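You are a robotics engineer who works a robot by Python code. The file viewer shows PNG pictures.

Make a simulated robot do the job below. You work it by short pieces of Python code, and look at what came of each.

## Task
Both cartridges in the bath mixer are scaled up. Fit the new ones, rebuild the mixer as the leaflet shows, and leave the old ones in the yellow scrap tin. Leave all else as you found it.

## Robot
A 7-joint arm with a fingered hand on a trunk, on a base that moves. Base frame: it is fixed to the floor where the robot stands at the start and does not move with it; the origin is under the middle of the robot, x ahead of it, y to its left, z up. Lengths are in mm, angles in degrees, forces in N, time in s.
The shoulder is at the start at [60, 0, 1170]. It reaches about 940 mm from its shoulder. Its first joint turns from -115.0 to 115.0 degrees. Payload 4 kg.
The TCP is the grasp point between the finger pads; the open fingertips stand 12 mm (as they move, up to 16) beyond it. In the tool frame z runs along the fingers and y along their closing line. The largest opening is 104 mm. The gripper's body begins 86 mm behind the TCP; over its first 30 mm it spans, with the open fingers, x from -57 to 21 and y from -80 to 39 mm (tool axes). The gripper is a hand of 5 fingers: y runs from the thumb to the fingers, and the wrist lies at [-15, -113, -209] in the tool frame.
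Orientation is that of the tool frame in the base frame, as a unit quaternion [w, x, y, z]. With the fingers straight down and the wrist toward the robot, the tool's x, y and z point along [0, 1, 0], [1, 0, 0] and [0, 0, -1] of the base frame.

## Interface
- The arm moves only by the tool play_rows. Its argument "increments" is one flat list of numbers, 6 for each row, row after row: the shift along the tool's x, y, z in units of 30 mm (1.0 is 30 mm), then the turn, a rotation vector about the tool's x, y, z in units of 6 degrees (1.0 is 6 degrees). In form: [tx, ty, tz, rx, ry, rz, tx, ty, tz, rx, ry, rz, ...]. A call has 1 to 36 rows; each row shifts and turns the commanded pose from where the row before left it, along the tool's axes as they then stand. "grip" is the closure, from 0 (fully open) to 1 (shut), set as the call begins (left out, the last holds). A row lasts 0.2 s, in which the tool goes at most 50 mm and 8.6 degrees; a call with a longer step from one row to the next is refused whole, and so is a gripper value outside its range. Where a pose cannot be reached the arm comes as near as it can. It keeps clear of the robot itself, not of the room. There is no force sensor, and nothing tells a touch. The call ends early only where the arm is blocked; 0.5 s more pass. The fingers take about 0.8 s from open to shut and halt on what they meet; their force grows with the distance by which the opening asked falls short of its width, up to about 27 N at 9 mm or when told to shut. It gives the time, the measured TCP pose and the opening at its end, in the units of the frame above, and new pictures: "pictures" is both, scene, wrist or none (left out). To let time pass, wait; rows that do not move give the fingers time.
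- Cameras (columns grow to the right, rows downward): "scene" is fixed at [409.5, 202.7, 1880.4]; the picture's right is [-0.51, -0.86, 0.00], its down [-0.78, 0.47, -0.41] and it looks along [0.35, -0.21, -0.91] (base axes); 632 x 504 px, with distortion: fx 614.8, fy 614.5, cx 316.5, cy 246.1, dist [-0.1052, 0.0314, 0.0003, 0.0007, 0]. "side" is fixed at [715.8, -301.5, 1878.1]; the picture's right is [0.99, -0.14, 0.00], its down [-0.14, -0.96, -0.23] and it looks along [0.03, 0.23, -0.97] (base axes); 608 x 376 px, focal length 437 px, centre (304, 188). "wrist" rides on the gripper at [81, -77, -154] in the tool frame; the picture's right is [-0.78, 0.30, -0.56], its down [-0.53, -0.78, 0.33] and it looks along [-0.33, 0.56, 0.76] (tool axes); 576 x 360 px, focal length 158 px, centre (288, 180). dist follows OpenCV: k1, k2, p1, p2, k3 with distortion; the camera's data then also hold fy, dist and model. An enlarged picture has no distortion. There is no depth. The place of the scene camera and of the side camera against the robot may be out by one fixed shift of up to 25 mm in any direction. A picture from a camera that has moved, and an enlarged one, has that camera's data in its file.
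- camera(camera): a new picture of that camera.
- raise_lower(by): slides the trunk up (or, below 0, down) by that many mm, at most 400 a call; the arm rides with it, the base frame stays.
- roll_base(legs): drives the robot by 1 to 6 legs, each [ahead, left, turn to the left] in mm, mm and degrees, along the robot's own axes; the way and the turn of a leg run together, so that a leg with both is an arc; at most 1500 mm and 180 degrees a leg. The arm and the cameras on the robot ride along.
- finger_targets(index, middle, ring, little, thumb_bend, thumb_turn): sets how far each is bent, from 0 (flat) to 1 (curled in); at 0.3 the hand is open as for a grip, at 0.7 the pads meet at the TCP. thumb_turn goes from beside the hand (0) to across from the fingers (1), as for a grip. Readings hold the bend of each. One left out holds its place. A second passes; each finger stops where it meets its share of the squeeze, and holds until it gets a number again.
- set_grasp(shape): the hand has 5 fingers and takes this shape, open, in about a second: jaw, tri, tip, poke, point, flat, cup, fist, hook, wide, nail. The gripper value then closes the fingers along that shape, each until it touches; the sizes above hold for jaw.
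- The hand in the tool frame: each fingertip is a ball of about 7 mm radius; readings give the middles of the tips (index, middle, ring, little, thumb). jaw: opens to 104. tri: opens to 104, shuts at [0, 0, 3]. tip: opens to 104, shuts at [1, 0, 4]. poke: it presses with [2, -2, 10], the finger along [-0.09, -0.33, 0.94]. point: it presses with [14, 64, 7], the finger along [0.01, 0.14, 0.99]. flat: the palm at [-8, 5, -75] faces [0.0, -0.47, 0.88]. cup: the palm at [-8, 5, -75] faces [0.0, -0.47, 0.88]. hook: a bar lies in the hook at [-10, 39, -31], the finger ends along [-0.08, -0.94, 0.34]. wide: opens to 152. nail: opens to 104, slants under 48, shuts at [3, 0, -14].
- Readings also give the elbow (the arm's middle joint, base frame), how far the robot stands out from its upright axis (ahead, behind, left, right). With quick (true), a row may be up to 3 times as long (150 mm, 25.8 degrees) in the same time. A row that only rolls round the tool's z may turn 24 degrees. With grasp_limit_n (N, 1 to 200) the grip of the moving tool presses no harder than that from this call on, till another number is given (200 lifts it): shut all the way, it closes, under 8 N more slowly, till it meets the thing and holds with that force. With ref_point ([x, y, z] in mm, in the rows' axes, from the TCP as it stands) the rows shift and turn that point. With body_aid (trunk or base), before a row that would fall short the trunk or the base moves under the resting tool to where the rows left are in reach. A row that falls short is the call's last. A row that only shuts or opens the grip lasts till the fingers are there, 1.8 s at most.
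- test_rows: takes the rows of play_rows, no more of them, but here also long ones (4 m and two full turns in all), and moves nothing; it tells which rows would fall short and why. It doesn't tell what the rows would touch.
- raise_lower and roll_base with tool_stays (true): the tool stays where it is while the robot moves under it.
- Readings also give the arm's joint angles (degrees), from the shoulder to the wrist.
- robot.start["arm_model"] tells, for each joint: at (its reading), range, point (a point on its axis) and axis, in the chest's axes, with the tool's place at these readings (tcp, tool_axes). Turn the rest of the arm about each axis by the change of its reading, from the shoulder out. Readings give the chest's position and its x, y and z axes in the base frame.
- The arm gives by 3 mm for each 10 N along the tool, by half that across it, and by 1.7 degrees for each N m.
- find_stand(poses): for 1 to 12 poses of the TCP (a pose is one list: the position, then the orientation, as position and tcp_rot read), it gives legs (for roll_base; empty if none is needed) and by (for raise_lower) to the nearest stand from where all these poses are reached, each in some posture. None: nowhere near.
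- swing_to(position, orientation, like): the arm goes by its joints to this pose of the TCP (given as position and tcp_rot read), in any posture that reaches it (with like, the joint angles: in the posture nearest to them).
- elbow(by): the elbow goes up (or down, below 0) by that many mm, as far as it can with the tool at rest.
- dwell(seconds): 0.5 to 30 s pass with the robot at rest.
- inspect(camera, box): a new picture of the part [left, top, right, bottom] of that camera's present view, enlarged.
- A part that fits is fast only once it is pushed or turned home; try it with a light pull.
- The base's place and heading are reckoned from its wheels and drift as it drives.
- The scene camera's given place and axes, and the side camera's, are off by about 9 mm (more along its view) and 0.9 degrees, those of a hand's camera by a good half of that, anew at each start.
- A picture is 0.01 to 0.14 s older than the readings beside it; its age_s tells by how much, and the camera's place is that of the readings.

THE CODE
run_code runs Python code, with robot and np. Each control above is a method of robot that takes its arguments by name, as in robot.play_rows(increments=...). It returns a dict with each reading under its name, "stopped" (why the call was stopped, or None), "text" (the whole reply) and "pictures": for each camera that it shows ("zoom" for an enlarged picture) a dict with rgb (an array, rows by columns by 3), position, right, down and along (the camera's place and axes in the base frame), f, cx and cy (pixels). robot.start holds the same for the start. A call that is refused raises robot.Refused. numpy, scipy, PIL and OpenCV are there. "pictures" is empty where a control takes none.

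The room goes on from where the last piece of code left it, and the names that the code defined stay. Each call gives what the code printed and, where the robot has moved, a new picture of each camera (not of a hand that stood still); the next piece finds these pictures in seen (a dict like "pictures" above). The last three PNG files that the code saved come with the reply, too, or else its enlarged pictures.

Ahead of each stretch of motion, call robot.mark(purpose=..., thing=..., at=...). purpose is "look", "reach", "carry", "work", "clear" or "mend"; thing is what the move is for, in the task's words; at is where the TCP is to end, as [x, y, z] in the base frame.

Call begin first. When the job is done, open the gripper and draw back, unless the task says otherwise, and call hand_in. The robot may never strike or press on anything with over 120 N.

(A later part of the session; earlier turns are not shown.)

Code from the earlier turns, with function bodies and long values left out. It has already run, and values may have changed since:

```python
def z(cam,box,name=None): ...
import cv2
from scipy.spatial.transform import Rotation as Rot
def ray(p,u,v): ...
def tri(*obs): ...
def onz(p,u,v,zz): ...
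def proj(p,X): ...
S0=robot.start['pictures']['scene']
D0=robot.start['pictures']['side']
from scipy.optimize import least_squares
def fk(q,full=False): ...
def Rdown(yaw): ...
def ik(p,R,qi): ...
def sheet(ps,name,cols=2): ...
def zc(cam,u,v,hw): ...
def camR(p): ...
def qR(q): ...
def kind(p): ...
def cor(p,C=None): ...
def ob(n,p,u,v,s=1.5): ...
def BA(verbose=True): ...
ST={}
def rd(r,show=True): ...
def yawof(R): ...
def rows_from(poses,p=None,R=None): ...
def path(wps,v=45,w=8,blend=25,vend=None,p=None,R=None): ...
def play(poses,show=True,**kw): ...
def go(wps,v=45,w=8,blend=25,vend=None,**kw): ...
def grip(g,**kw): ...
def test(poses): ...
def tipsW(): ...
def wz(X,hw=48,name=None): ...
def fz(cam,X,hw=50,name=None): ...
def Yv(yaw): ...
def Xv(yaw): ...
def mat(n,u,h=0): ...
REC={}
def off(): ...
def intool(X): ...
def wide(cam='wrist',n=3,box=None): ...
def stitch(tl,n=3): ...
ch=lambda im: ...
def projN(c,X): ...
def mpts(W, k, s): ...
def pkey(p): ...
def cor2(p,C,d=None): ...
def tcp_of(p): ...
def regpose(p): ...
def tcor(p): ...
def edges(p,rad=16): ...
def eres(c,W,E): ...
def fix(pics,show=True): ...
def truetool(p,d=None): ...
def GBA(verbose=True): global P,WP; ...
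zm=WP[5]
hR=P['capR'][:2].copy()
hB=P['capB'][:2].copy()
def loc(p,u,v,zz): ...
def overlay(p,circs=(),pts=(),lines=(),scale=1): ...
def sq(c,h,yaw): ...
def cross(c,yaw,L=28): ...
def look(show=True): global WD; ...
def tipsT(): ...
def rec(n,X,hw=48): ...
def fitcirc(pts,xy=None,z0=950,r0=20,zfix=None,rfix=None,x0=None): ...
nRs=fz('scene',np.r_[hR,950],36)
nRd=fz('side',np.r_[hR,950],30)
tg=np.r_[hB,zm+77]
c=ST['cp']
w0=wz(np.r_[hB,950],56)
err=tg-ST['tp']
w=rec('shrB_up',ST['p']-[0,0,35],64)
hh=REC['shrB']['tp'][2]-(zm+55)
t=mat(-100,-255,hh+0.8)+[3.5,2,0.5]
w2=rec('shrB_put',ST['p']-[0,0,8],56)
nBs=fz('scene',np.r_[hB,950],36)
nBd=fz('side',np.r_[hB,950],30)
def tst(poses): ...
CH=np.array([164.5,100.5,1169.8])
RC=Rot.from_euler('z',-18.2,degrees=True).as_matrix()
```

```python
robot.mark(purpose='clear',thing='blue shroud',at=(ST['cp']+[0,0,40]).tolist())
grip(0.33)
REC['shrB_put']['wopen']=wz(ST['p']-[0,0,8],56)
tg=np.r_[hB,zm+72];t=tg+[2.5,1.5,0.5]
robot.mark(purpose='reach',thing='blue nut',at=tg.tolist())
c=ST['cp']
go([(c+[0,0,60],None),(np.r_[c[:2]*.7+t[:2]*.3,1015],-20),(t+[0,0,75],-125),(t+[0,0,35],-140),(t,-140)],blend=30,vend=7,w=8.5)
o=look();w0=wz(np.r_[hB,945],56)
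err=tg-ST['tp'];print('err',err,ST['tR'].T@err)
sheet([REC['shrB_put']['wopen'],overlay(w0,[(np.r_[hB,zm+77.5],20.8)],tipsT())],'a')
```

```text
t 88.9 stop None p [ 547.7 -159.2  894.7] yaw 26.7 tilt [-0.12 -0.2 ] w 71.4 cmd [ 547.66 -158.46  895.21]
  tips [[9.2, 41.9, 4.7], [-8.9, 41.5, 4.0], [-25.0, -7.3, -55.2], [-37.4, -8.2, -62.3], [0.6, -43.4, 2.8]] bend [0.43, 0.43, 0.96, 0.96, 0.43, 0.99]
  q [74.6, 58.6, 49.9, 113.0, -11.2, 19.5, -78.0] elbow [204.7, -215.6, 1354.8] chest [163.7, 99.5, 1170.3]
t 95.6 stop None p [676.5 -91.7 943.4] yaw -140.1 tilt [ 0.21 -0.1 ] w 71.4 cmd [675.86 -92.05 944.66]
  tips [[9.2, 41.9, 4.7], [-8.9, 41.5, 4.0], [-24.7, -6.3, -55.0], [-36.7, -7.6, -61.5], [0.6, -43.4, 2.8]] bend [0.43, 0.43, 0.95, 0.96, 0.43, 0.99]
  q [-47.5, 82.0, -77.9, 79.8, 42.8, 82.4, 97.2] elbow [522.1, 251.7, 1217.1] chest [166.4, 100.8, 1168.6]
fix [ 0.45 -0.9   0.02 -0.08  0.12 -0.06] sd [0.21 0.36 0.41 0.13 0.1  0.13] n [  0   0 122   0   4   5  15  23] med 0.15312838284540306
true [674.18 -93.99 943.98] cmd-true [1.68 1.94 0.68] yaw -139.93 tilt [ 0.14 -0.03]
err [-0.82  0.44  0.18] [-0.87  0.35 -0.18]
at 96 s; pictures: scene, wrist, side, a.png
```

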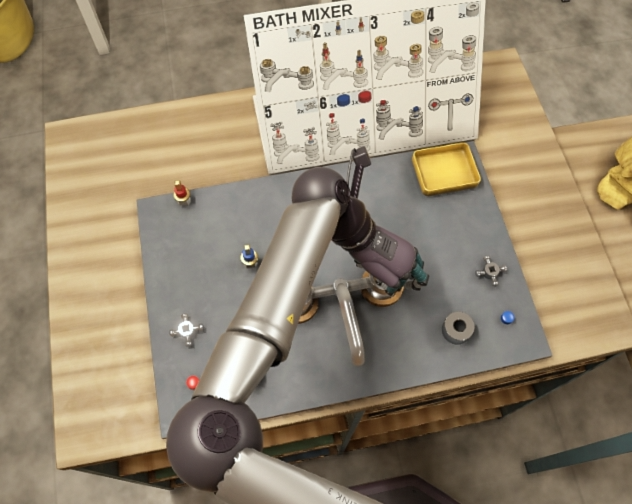

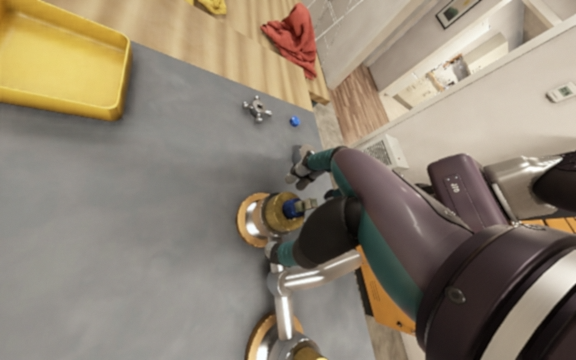

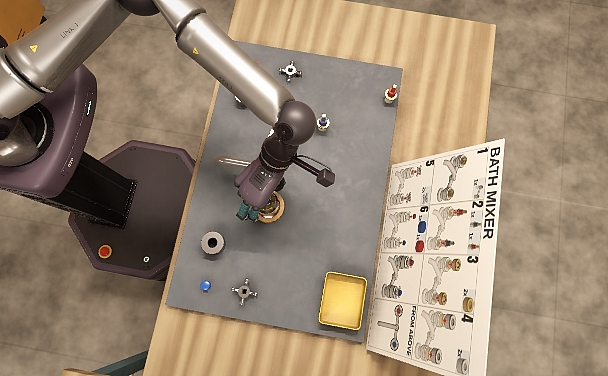

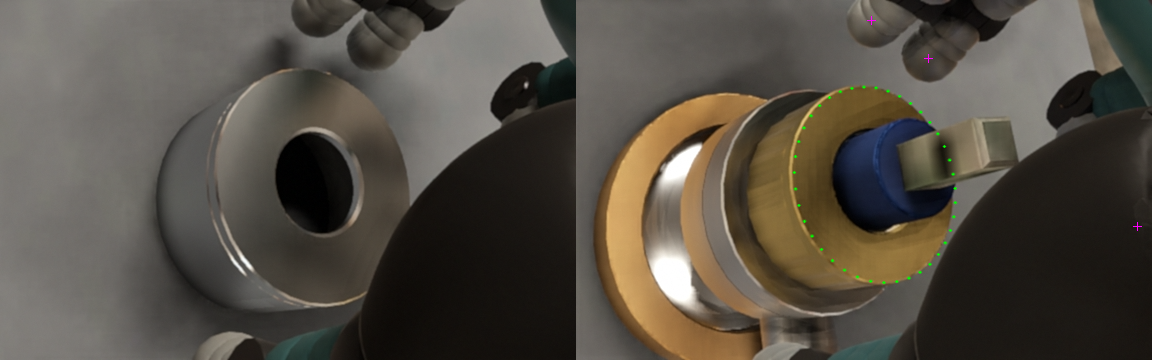

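```python
def turn(c0,y0,y1,dz=0,step=14,c1=None,first=6):
    n=int(np.ceil(abs(y1-y0)/step))+1
    s=np.ones(n);s[0]=s[-1]=first/step;s=np.cumsum(s)/s.sum()
    c1=np.array(c0)+[0,0,dz] if c1 is None else c1
    return [(np.array(c0)*(1-k)+np.array(c1)*k,Rdown(y0+(y1-y0)*k)) for k in s]
cB=np.r_[hB,zm+72]+[1.9,1.9,0.6]
play([(cB,ST['cR'])]*5,grip=1.0,grasp_limit_n=200)
wg=rec('nutB0',np.r_[hB,945],48)
robot.mark(purpose='work',thing='blue nut',at=cB.tolist())
play(turn(cB,-140,-90,step=8))
look();w=wz(np.r_[hB,945],48)
sheet([wg,w,fz('side',np.r_[hB,950],30),fz('scene',np.r_[hB,950],36)],'a')
```

```text
t 98.5 stop None p [673.4 -92.7 943.5] yaw -140.1 tilt [ 0.21 -0.1 ] w 29.9 cmd [675.26 -91.65 944.76]
  tips [[9.3, 22.3, 4.3], [-8.6, 22.7, 4.1], [-23.7, -7.1, -63.5], [-36.2, -5.5, -70.6], [0.1, -26.0, 3.0]] bend [0.58, 0.58, 1.0, 1.0, 0.55, 1.0]
  q [-47.7, 82.0, -77.9, 80.1, 42.8, 82.2, 97.2] elbow [522.6, 250.9, 1217.8] chest [166.5, 100.9, 1168.6]
fix [-0.67  0.07  0.06 -0.03  0.1  -0.05] sd [0.23 0.37 0.44 0.13 0.11 0.14] n [  0   0 122   0   5   5  13  23] med 0.14928706202488218
true [673.2  -93.34 943.36] cmd-true [2.06 1.69 1.41] yaw -139.94 tilt [ 0.17 -0.03]
t 100.6 stop None p [673.3 -94.1 944.3] yaw -90.2 tilt [0. 0.] w 29.2 cmd [675.26 -91.65 944.76]
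  tips [[9.3, 22.3, 4.3], [-9.6, 22.7, 4.5], [-25.1, -3.7, -65.8], [-36.7, -5.3, -70.8], [0.1, -26.0, 3.0]] bend [0.58, 0.59, 1.0, 1.0, 0.55, 1.0]
  q [-57.9, 72.4, -71.9, 101.8, 45.3, 41.3, 51.4] elbow [479.3, 294.5, 1277.8] chest [165.6, 101.1, 1170.6]
fix [-0.28 -0.52  1.21 -0.    0.19 -0.15] sd [0.28 0.27 0.45 0.1  0.14 0.11] n [14  0 63  0  1  5 18 17] med 0.20683334247139099
true [672.77 -94.31 944.19] cmd-true [2.49 2.66 0.57] yaw -90.17 tilt [0.03 0.42]
at 101 s; pictures: scene, wrist, side, a.png
```

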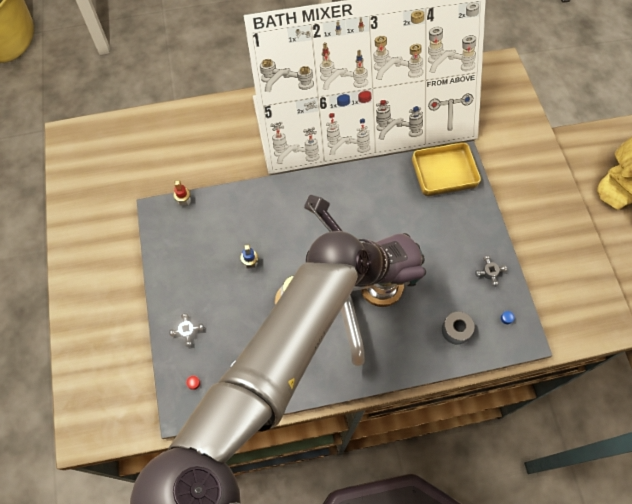

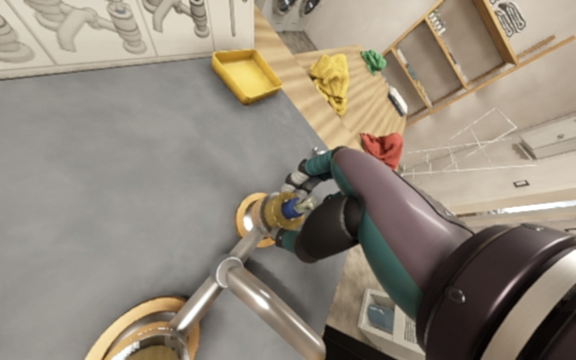

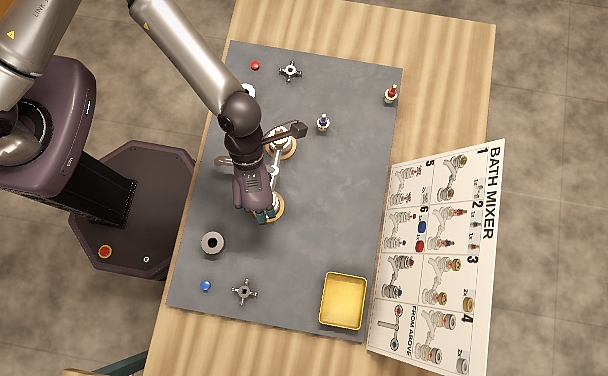

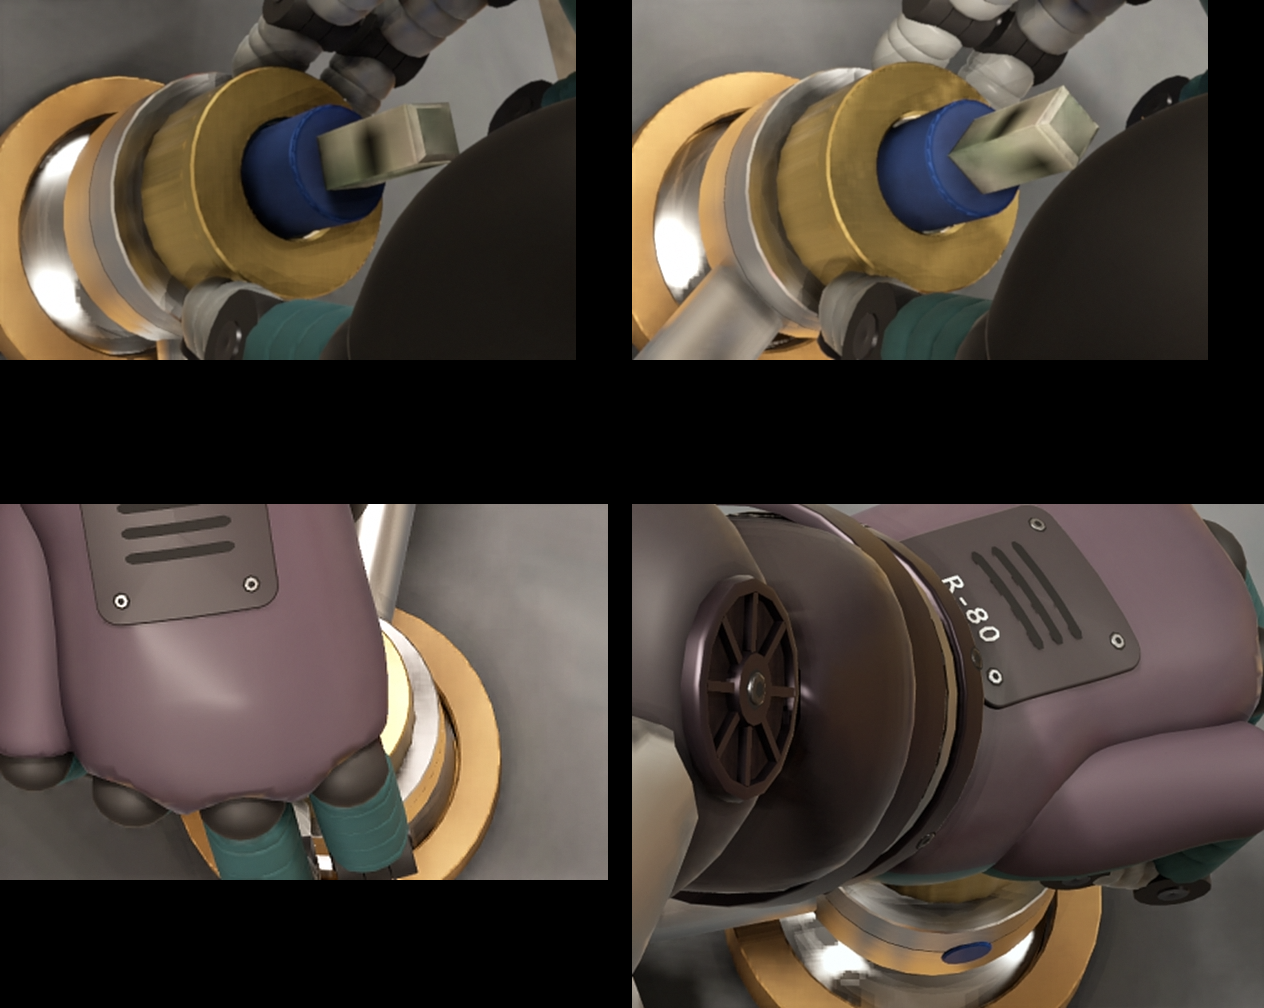

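```python
play(turn(cB,-90,120,c1=cB+[0.6,0.3,1.5],step=14))
look();w=wz(np.r_[hB,945],48);s_=fz('scene',np.r_[hB,950],36)
sheet([w,overlay(w,[(np.r_[hB,zm+77.5],20.8),(np.r_[hB,zm+91],10.2)]),s_,nBs],'a')
```

```text
t 104.5 stop None p [673.9 -92.4 945.2] yaw 119.8 tilt [ 0.48 -0.47] w 28.9 cmd [675.86 -91.35 946.26]
  tips [[9.3, 22.3, 4.3], [-9.6, 22.7, 4.5], [-25.1, -3.7, -65.8], [-36.7, -5.3, -70.8], [-0.2, -24.7, 3.1]] bend [0.58, 0.58, 1.0, 1.0, 0.58, 1.0]
  q [38.9, 76.4, 65.9, 67.1, -34.2, 91.6, -120.7] elbow [404.7, -203.9, 1251.3] chest [166.6, 99.4, 1169.9]
fix [-0.45  0.61 -0.5   0.04  0.26  0.03] sd [0.28 0.22 0.23 0.06 0.06 0.06] n [133  27   0  18   0   5   0  23] med 0.1211888252170091
true [674.02 -93.21 946.49] cmd-true [ 1.83  1.86 -0.22] yaw 120.02 tilt [ 0.49 -0.34]
at 105 s; pictures: scene, wrist, side, a.png
```

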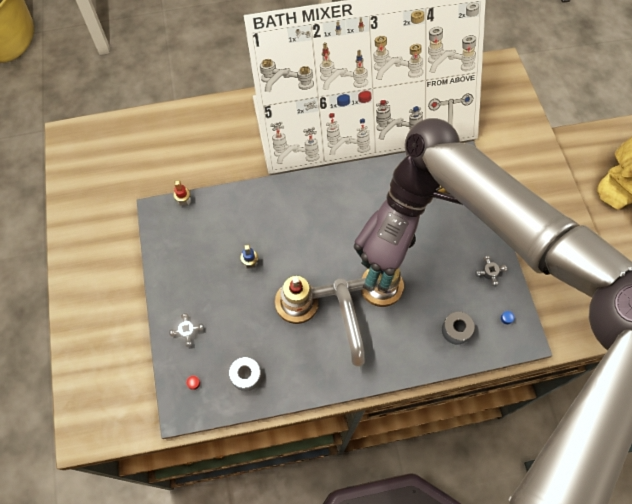

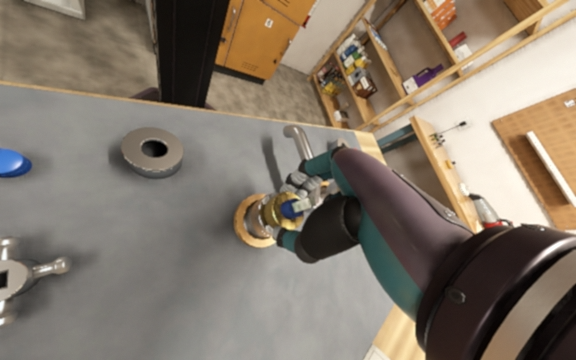

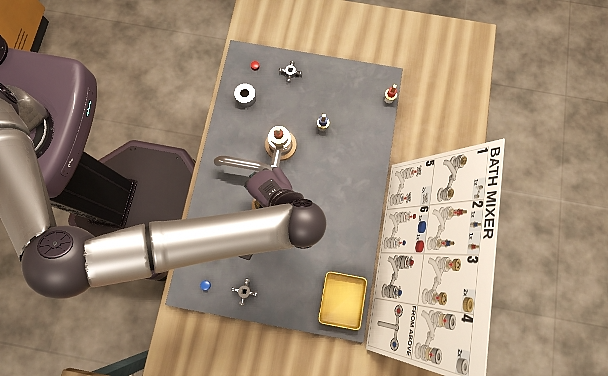

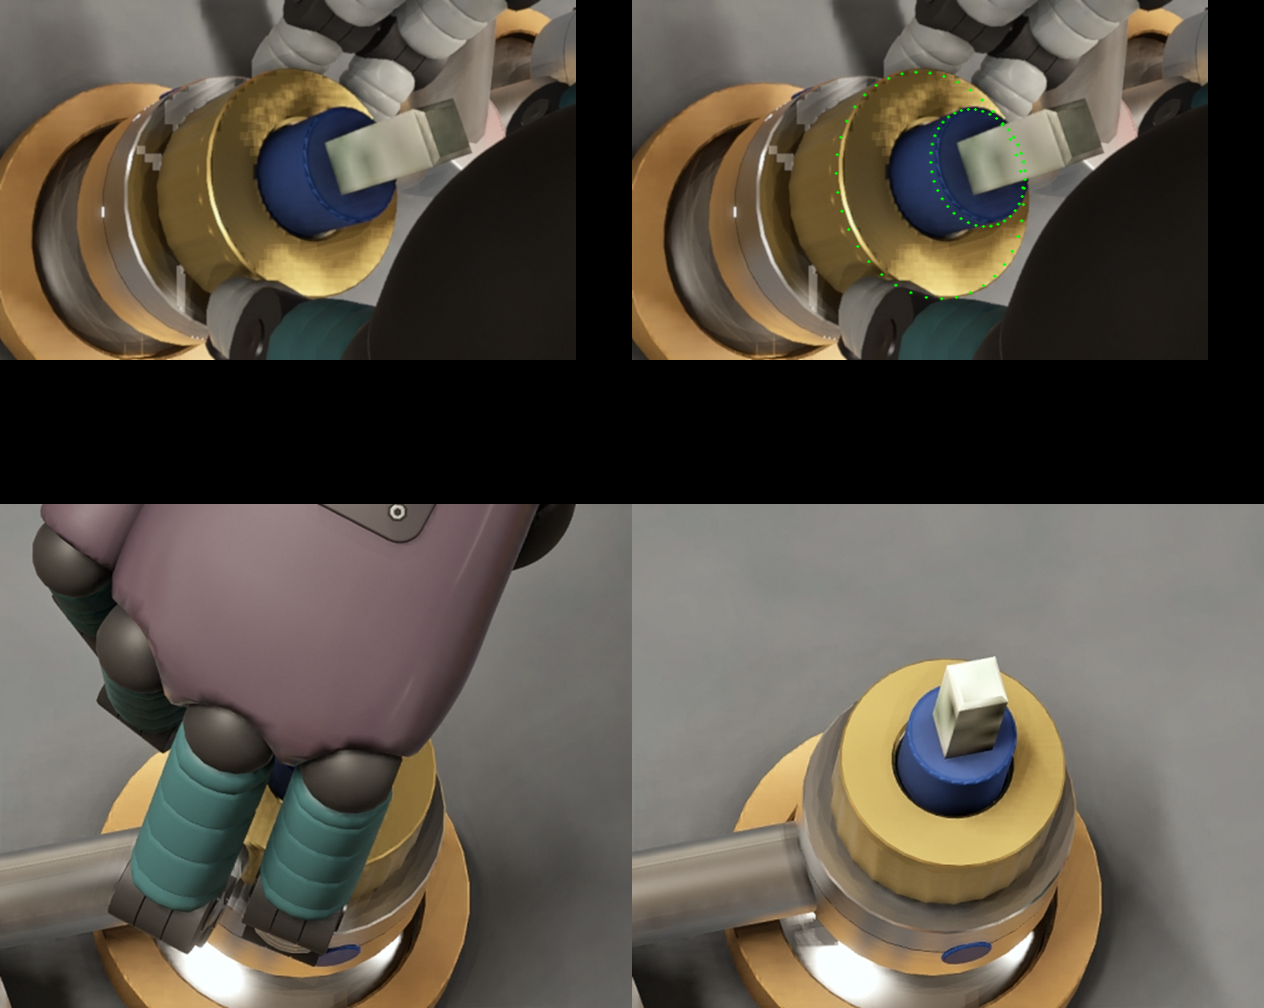

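```python
def crop(p,box,k=4): return {'rgb':cv2.resize(p['rgb'][box[1]:box[3],box[0]:box[2]],None,fx=k,fy=k,interpolation=cv2.INTER_CUBIC)}
sheet([crop(nBs,(320,220,470,420)),crop(s_,(320,220,470,420))],'a')
sheet([crop(REC['nutB0']['w'],(90,60,390,300),2),crop(w,(105,62,405,302),2)],'b')
```

```text
at 105 s; pictures: a.png, b.png
```

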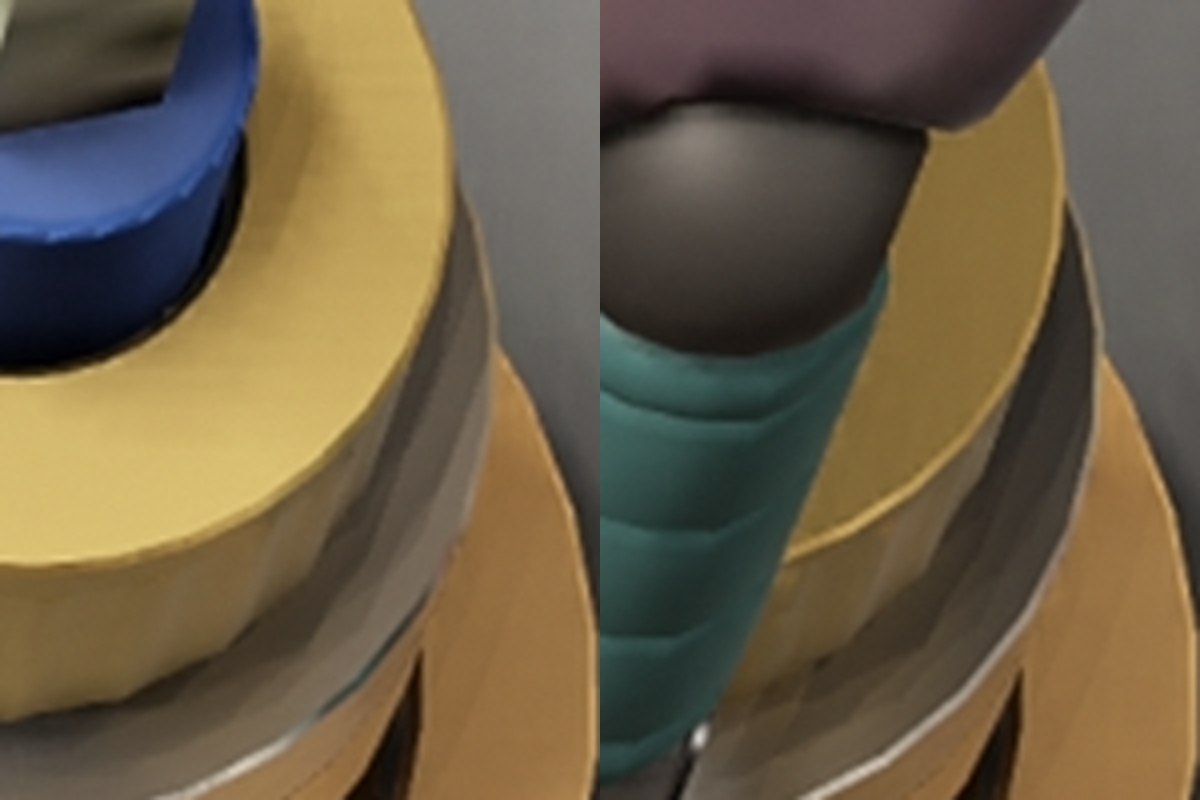

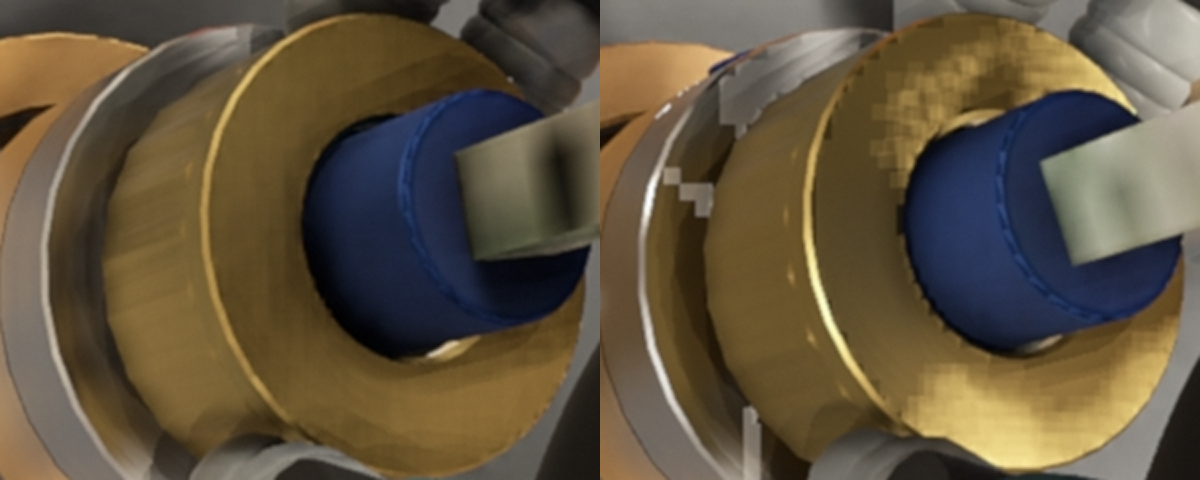

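```python
def cl(c,y): return c
def rewind(c,y0,y1,g=0.47):
    p0=ST['cp'].copy()
    return play([(p0,ST['cR'])]*2+turn(p0,y0,y1,c1=c,step=21,first=10),grip=g)
def stroke(c0,c1,y0,y1,lim=200,step=16,hold=4,**kw):
    return play([(c0,ST['cR'])]*hold+turn(c0,y0,y1,c1=c1,step=step),grip=1.0,grasp_limit_n=lim,**kw)
rewind(cB+[0,0,1],120,-140)
o=look();w0=wz(np.r_[hB,945],48);s0=fz('scene',np.r_[hB,950],36);d0=fz('side',np.r_[hB,950],30)
sheet([w0,overlay(w0,[(np.r_[hB,zm+77.5],20.8),(np.r_[hB,zm+91],10.2)]),d0,nBd],'a')
```

```text
t 109.6 stop None p [674.1 -91.4 945.8] yaw -140.3 tilt [-0.1   0.05] w 55.0 cmd [675.26 -91.65 945.76]
  tips [[9.4, 34.6, 4.1], [-8.9, 34.5, 4.5], [-24.8, -6.8, -54.8], [-36.8, -8.1, -61.2], [-0.7, -35.6, 2.0]] bend [0.48, 0.49, 0.95, 0.96, 0.5, 1.0]
  q [-47.9, 83.7, -79.3, 79.9, 44.5, 83.1, 96.6] elbow [522.7, 250.5, 1214.3] chest [166.6, 101.1, 1174.3]
fix [ 0.13  0.22  0.71 -0.12  0.09 -0.03] sd [0.24 0.38 0.46 0.14 0.11 0.15] n [  0   0 122   0   4   4  13  23] med 0.1521780923138771
true [672.82 -93.8  945.9 ] cmd-true [ 2.44  2.15 -0.13] yaw -140.07 tilt [-0.13  0.19]
at 110 s; pictures: scene, wrist, side, a.png
```

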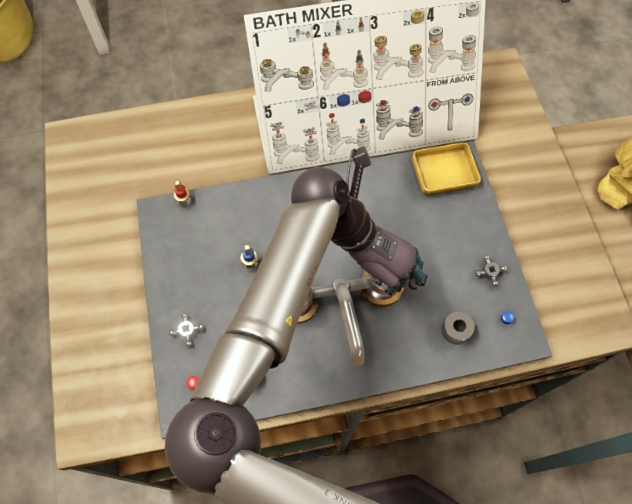

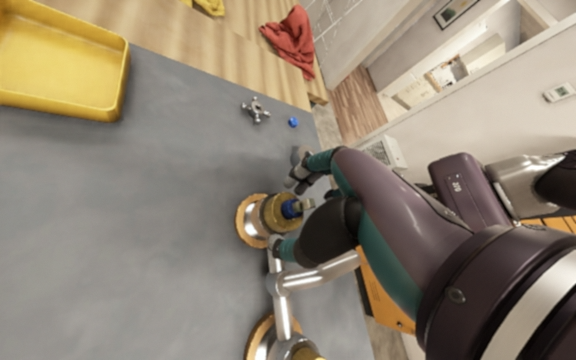

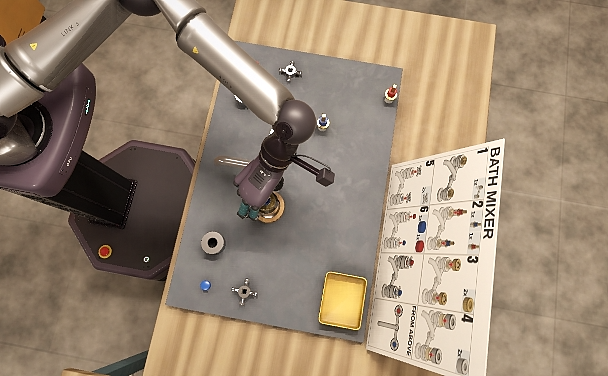

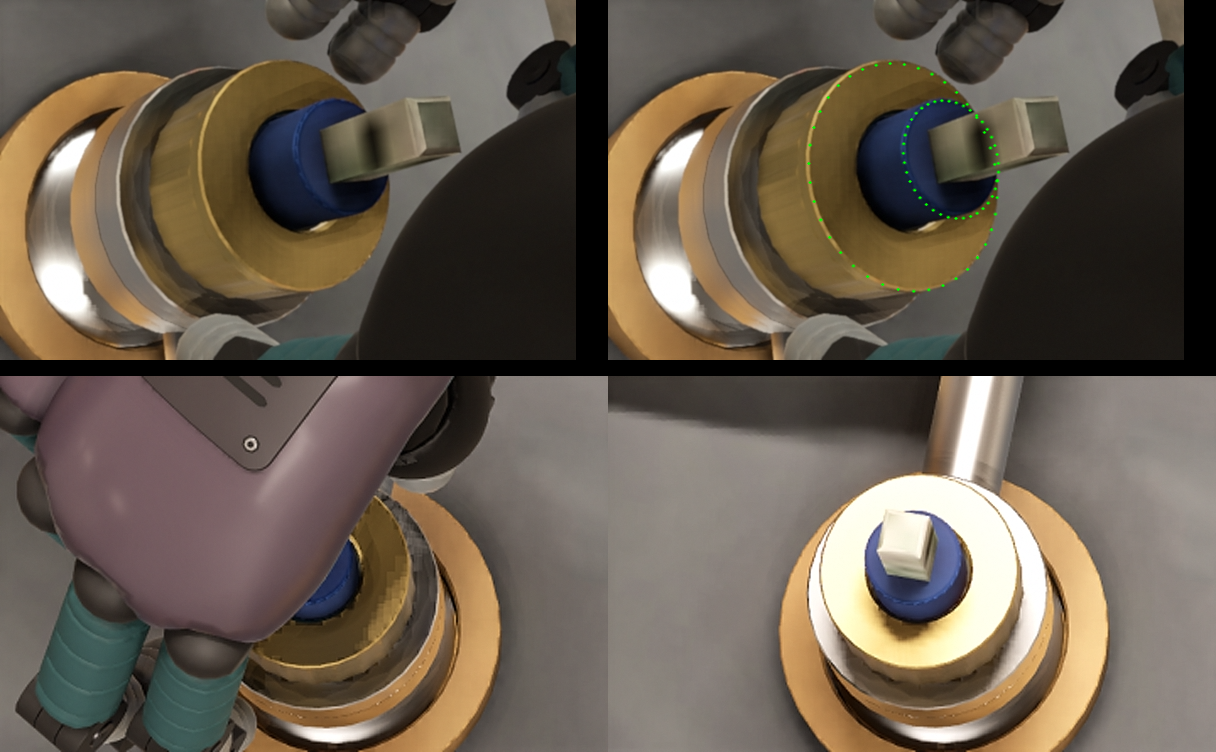

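```python
stroke(cB+[0.3,0.2,1],cB+[0.2,0.1,4.2],-140,120)
look();w=wz(np.r_[hB,947],48);s_=fz('scene',np.r_[hB,950],36)
sheet([w,overlay(w,[(np.r_[hB,zm+77],20.8),(np.r_[hB,zm+91],10.2)]),s_,nBs],'a')
```

```text
t 115.6 stop None p [672.8 -92.2 948.1] yaw 120.0 tilt [ 0.42 -0.24] w 28.5 cmd [675.46 -91.55 948.96]
  tips [[8.6, 22.9, 4.1], [-8.8, 22.5, 4.1], [-25.0, -4.9, -65.8], [-36.9, -6.1, -69.7], [0.2, -24.5, 3.5]] bend [0.58, 0.58, 1.0, 1.0, 0.56, 1.0]
  q [38.7, 76.1, 65.2, 67.0, -33.7, 91.7, -121.3] elbow [407.3, -202.5, 1257.0] chest [167.0, 100.0, 1172.1]
fix [ 0.09 -0.11  1.11  0.    0.22  0.06] sd [0.29 0.22 0.23 0.06 0.06 0.06] n [134  28   0  19   1   5   0  23] med 0.1340153490945893
true [673.46 -93.87 948.79] cmd-true [2.   2.32 0.18] yaw 120.30 tilt [ 0.5  -0.22]
at 116 s; pictures: scene, wrist, side, a.png
```

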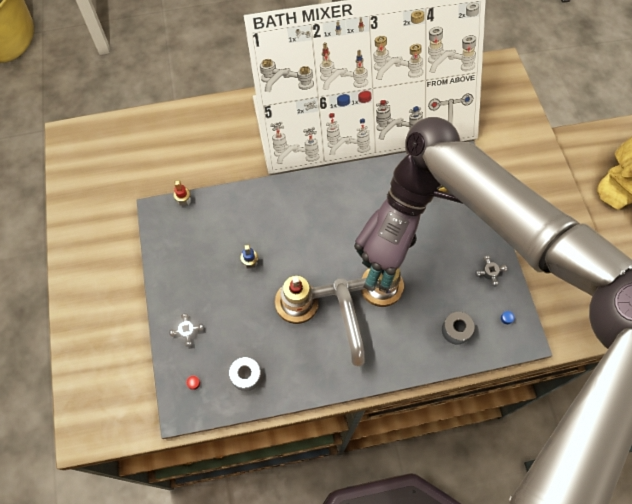

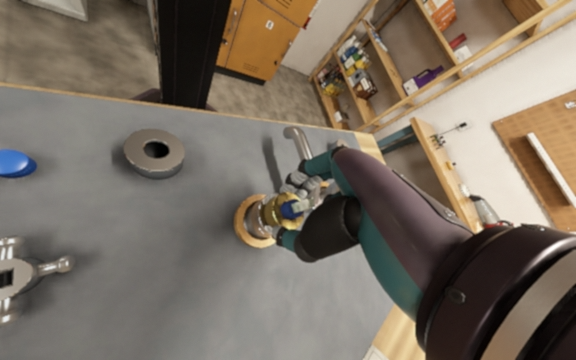

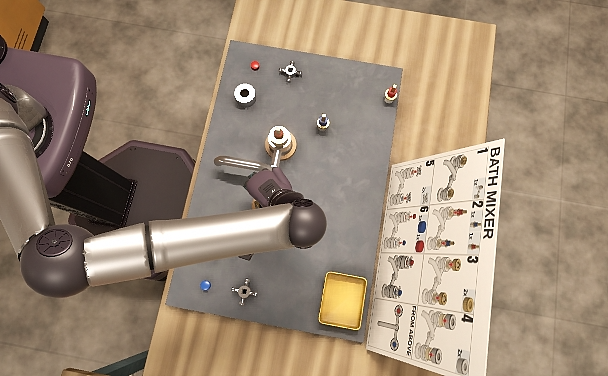

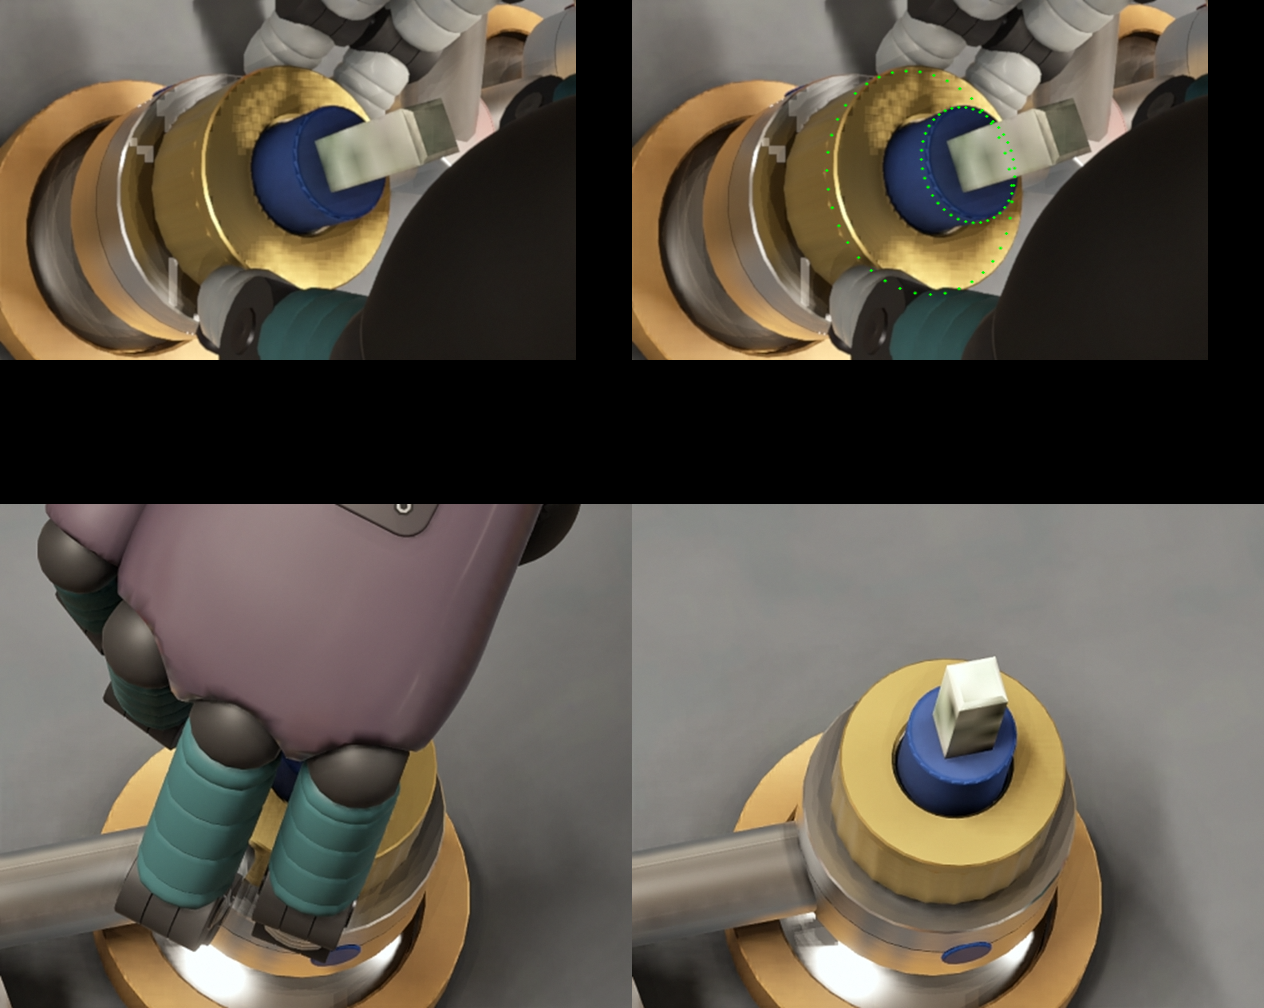

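```python
wprev=w
go([(ST['cp']+[0,0,4],None)],v=2,vend=2)
look();w=wz(np.r_[hB,947],48);s2_=fz('scene',np.r_[hB,950],36)
sheet([wprev,w,s_,s2_],'a')
```

```text
t 116.4 stop None p [672.6 -92.1 948.6] yaw 120.3 tilt [ 0.39 -0.13] w 28.4 cmd [675.46 -91.55 952.96]
  tips [[8.6, 22.9, 4.1], [-8.8, 22.5, 4.1], [-25.0, -4.9, -65.8], [-36.9, -6.1, -69.7], [0.2, -24.5, 3.5]] bend [0.57, 0.58, 1.0, 1.0, 0.56, 1.0]
  q [38.6, 75.9, 65.1, 67.0, -33.7, 91.9, -121.2] elbow [403.5, -203.4, 1255.1] chest [167.1, 99.8, 1171.9]
fix [ 0.17 -0.66  1.25  0.02  0.2   0.09] sd [0.29 0.22 0.24 0.06 0.06 0.06] n [134  28   0  18   1   5   0  23] med 0.12053242487830429
true [673.29 -93.79 949.26] cmd-true [2.17 2.24 3.7 ] yaw 120.45 tilt [ 0.43 -0.08]
at 116 s; pictures: scene, wrist, side, a.png
```

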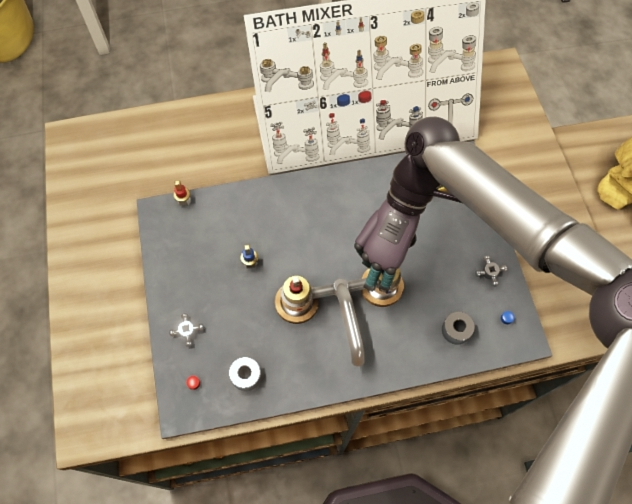

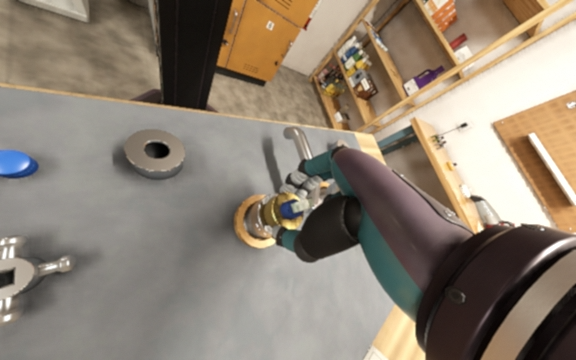

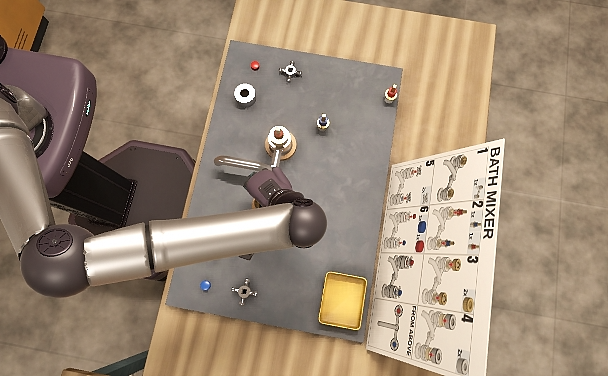

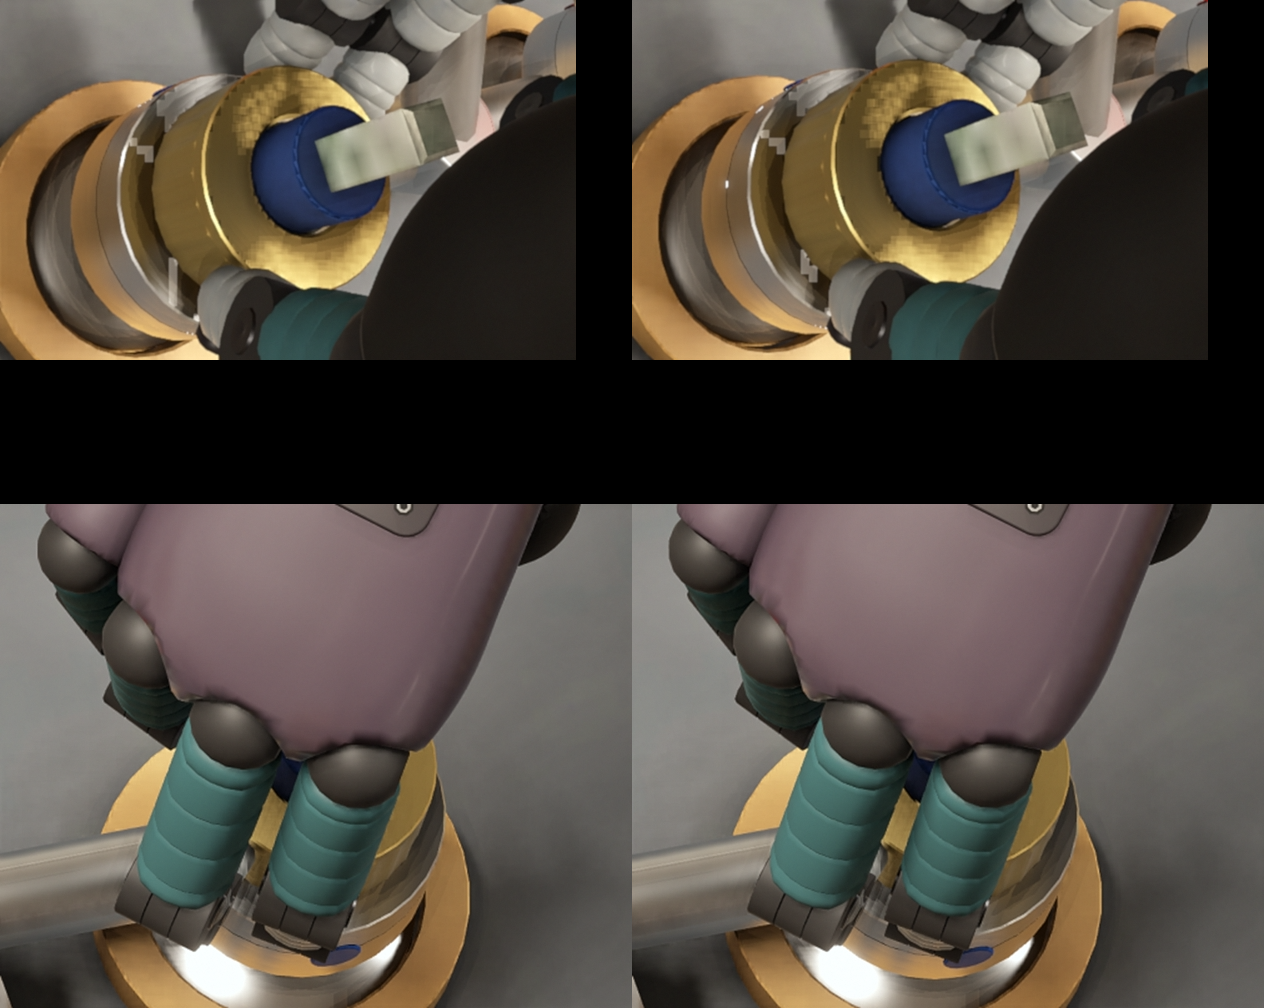

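```python
def rewind(c,y0,y1,g=0.47,ease=None):
    p0=ST['cp'].copy() if ease is None else ease
    return play([(p0,ST['cR'])]*2+turn(p0,y0,y1,c1=c,step=21,first=10),grip=g,show=False)
rewind(cB+[0.3,0.2,2],120,-150,ease=cB+[0.2,0.1,3])
stroke(cB+[0.3,0.2,2],cB+[0.2,0.3,7.2],-150,130)
look();w=wz(np.r_[hB,948],48);s_=fz('scene',np.r_[hB,950],36)
sheet([w,overlay(w,[(np.r_[hB,zm+77],20.8),(np.r_[hB,zm+91],10.2)]),s_,nBs],'a')
```

```text
t 127.2 stop None p [674.5 -91.4 949.2] yaw 129.9 tilt [ 0.29 -0.14] w 29.5 cmd [675.46 -91.35 951.96]
  tips [[9.8, 22.8, 3.8], [-8.6, 22.7, 4.2], [-25.4, -3.9, -66.6], [-37.5, -4.8, -71.0], [-0.4, -23.8, 1.7]] bend [0.57, 0.58, 1.0, 1.0, 0.56, 1.0]
  q [35.6, 76.1, 64.0, 64.8, -35.9, 96.2, -128.7] elbow [417.4, -194.5, 1256.9] chest [166.0, 99.6, 1174.9]
fix [ 0.44 -0.66  1.33  0.06  0.21 -0.03] sd [0.31 0.22 0.45 0.15 0.09 0.11] n [104  29   0  19   1   5   0  23] med 0.11439677766196038
true [673.57 -94.13 949.74] cmd-true [1.89 2.78 2.22] yaw 130.04 tilt [0.46 0.02]
at 127 s; pictures: scene, wrist, side, a.png
```

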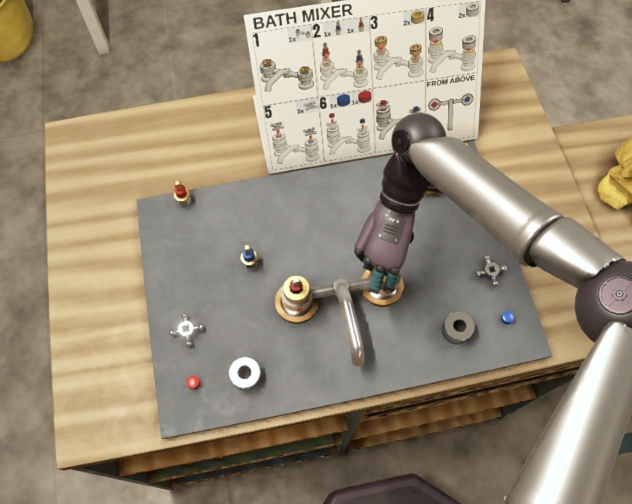

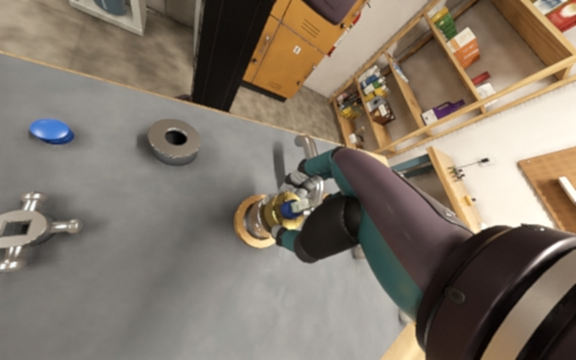

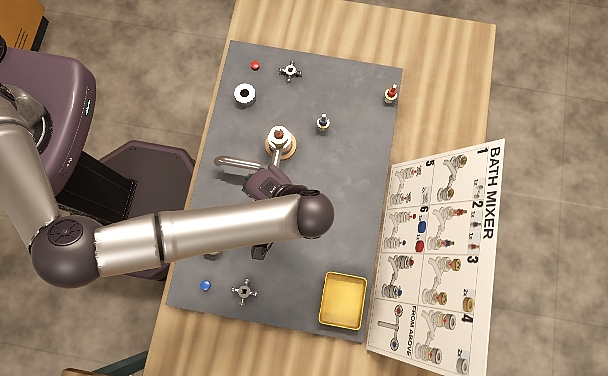

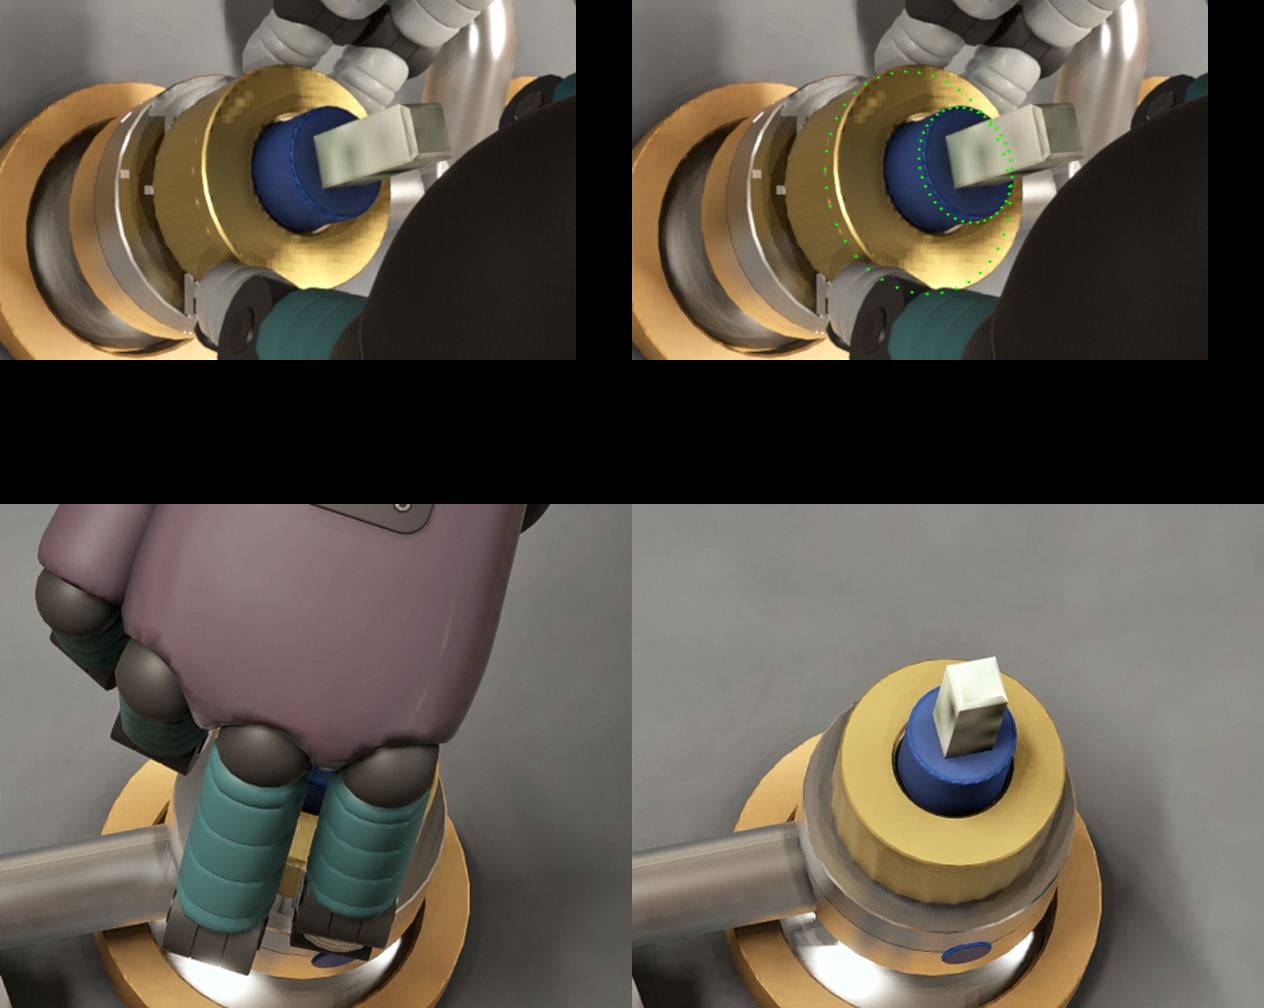

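```python
rewind(cB+[0.3,0.2,3.2],130,-150,ease=cB+[0.2,0.3,4.5])
stroke(cB+[0.3,0.2,3.2],cB+[0.2,0.5,9],-150,130)
look();w=wz(np.r_[hB,949],48);s_=fz('scene',np.r_[hB,950],36)
sheet([w,overlay(w,[(np.r_[hB,zm+77],20.8),(np.r_[hB,zm+91],10.2)])],'a')
```

```text
t 138.2 stop None p [675.6 -91.5 950. ] yaw 130.0 tilt [ 0.51 -0.06] w 28.9 cmd [675.46 -91.15 953.76]
  tips [[10.5, 23.7, 4.2], [-8.6, 22.4, 4.9], [-26.2, -4.6, -64.8], [-37.3, -5.9, -71.4], [-0.2, -24.3, 3.4]] bend [0.58, 0.59, 1.0, 1.0, 0.57, 1.0]
  q [35.2, 75.3, 62.7, 64.6, -34.4, 96.0, -129.5] elbow [420.6, -190.3, 1265.2] chest [165.7, 100.9, 1175.6]
fix [ 0.07 -0.6   0.87  0.07  0.21 -0.03] sd [0.31 0.22 0.46 0.16 0.09 0.11] n [102  29   0  17   1   4   0  23] med 0.11493746330528253
true [674.18 -93.12 951.64] cmd-true [1.28 1.97 2.12] yaw 130.13 tilt [0.7  0.04]
at 138 s; pictures: scene, wrist, side, a.png
```

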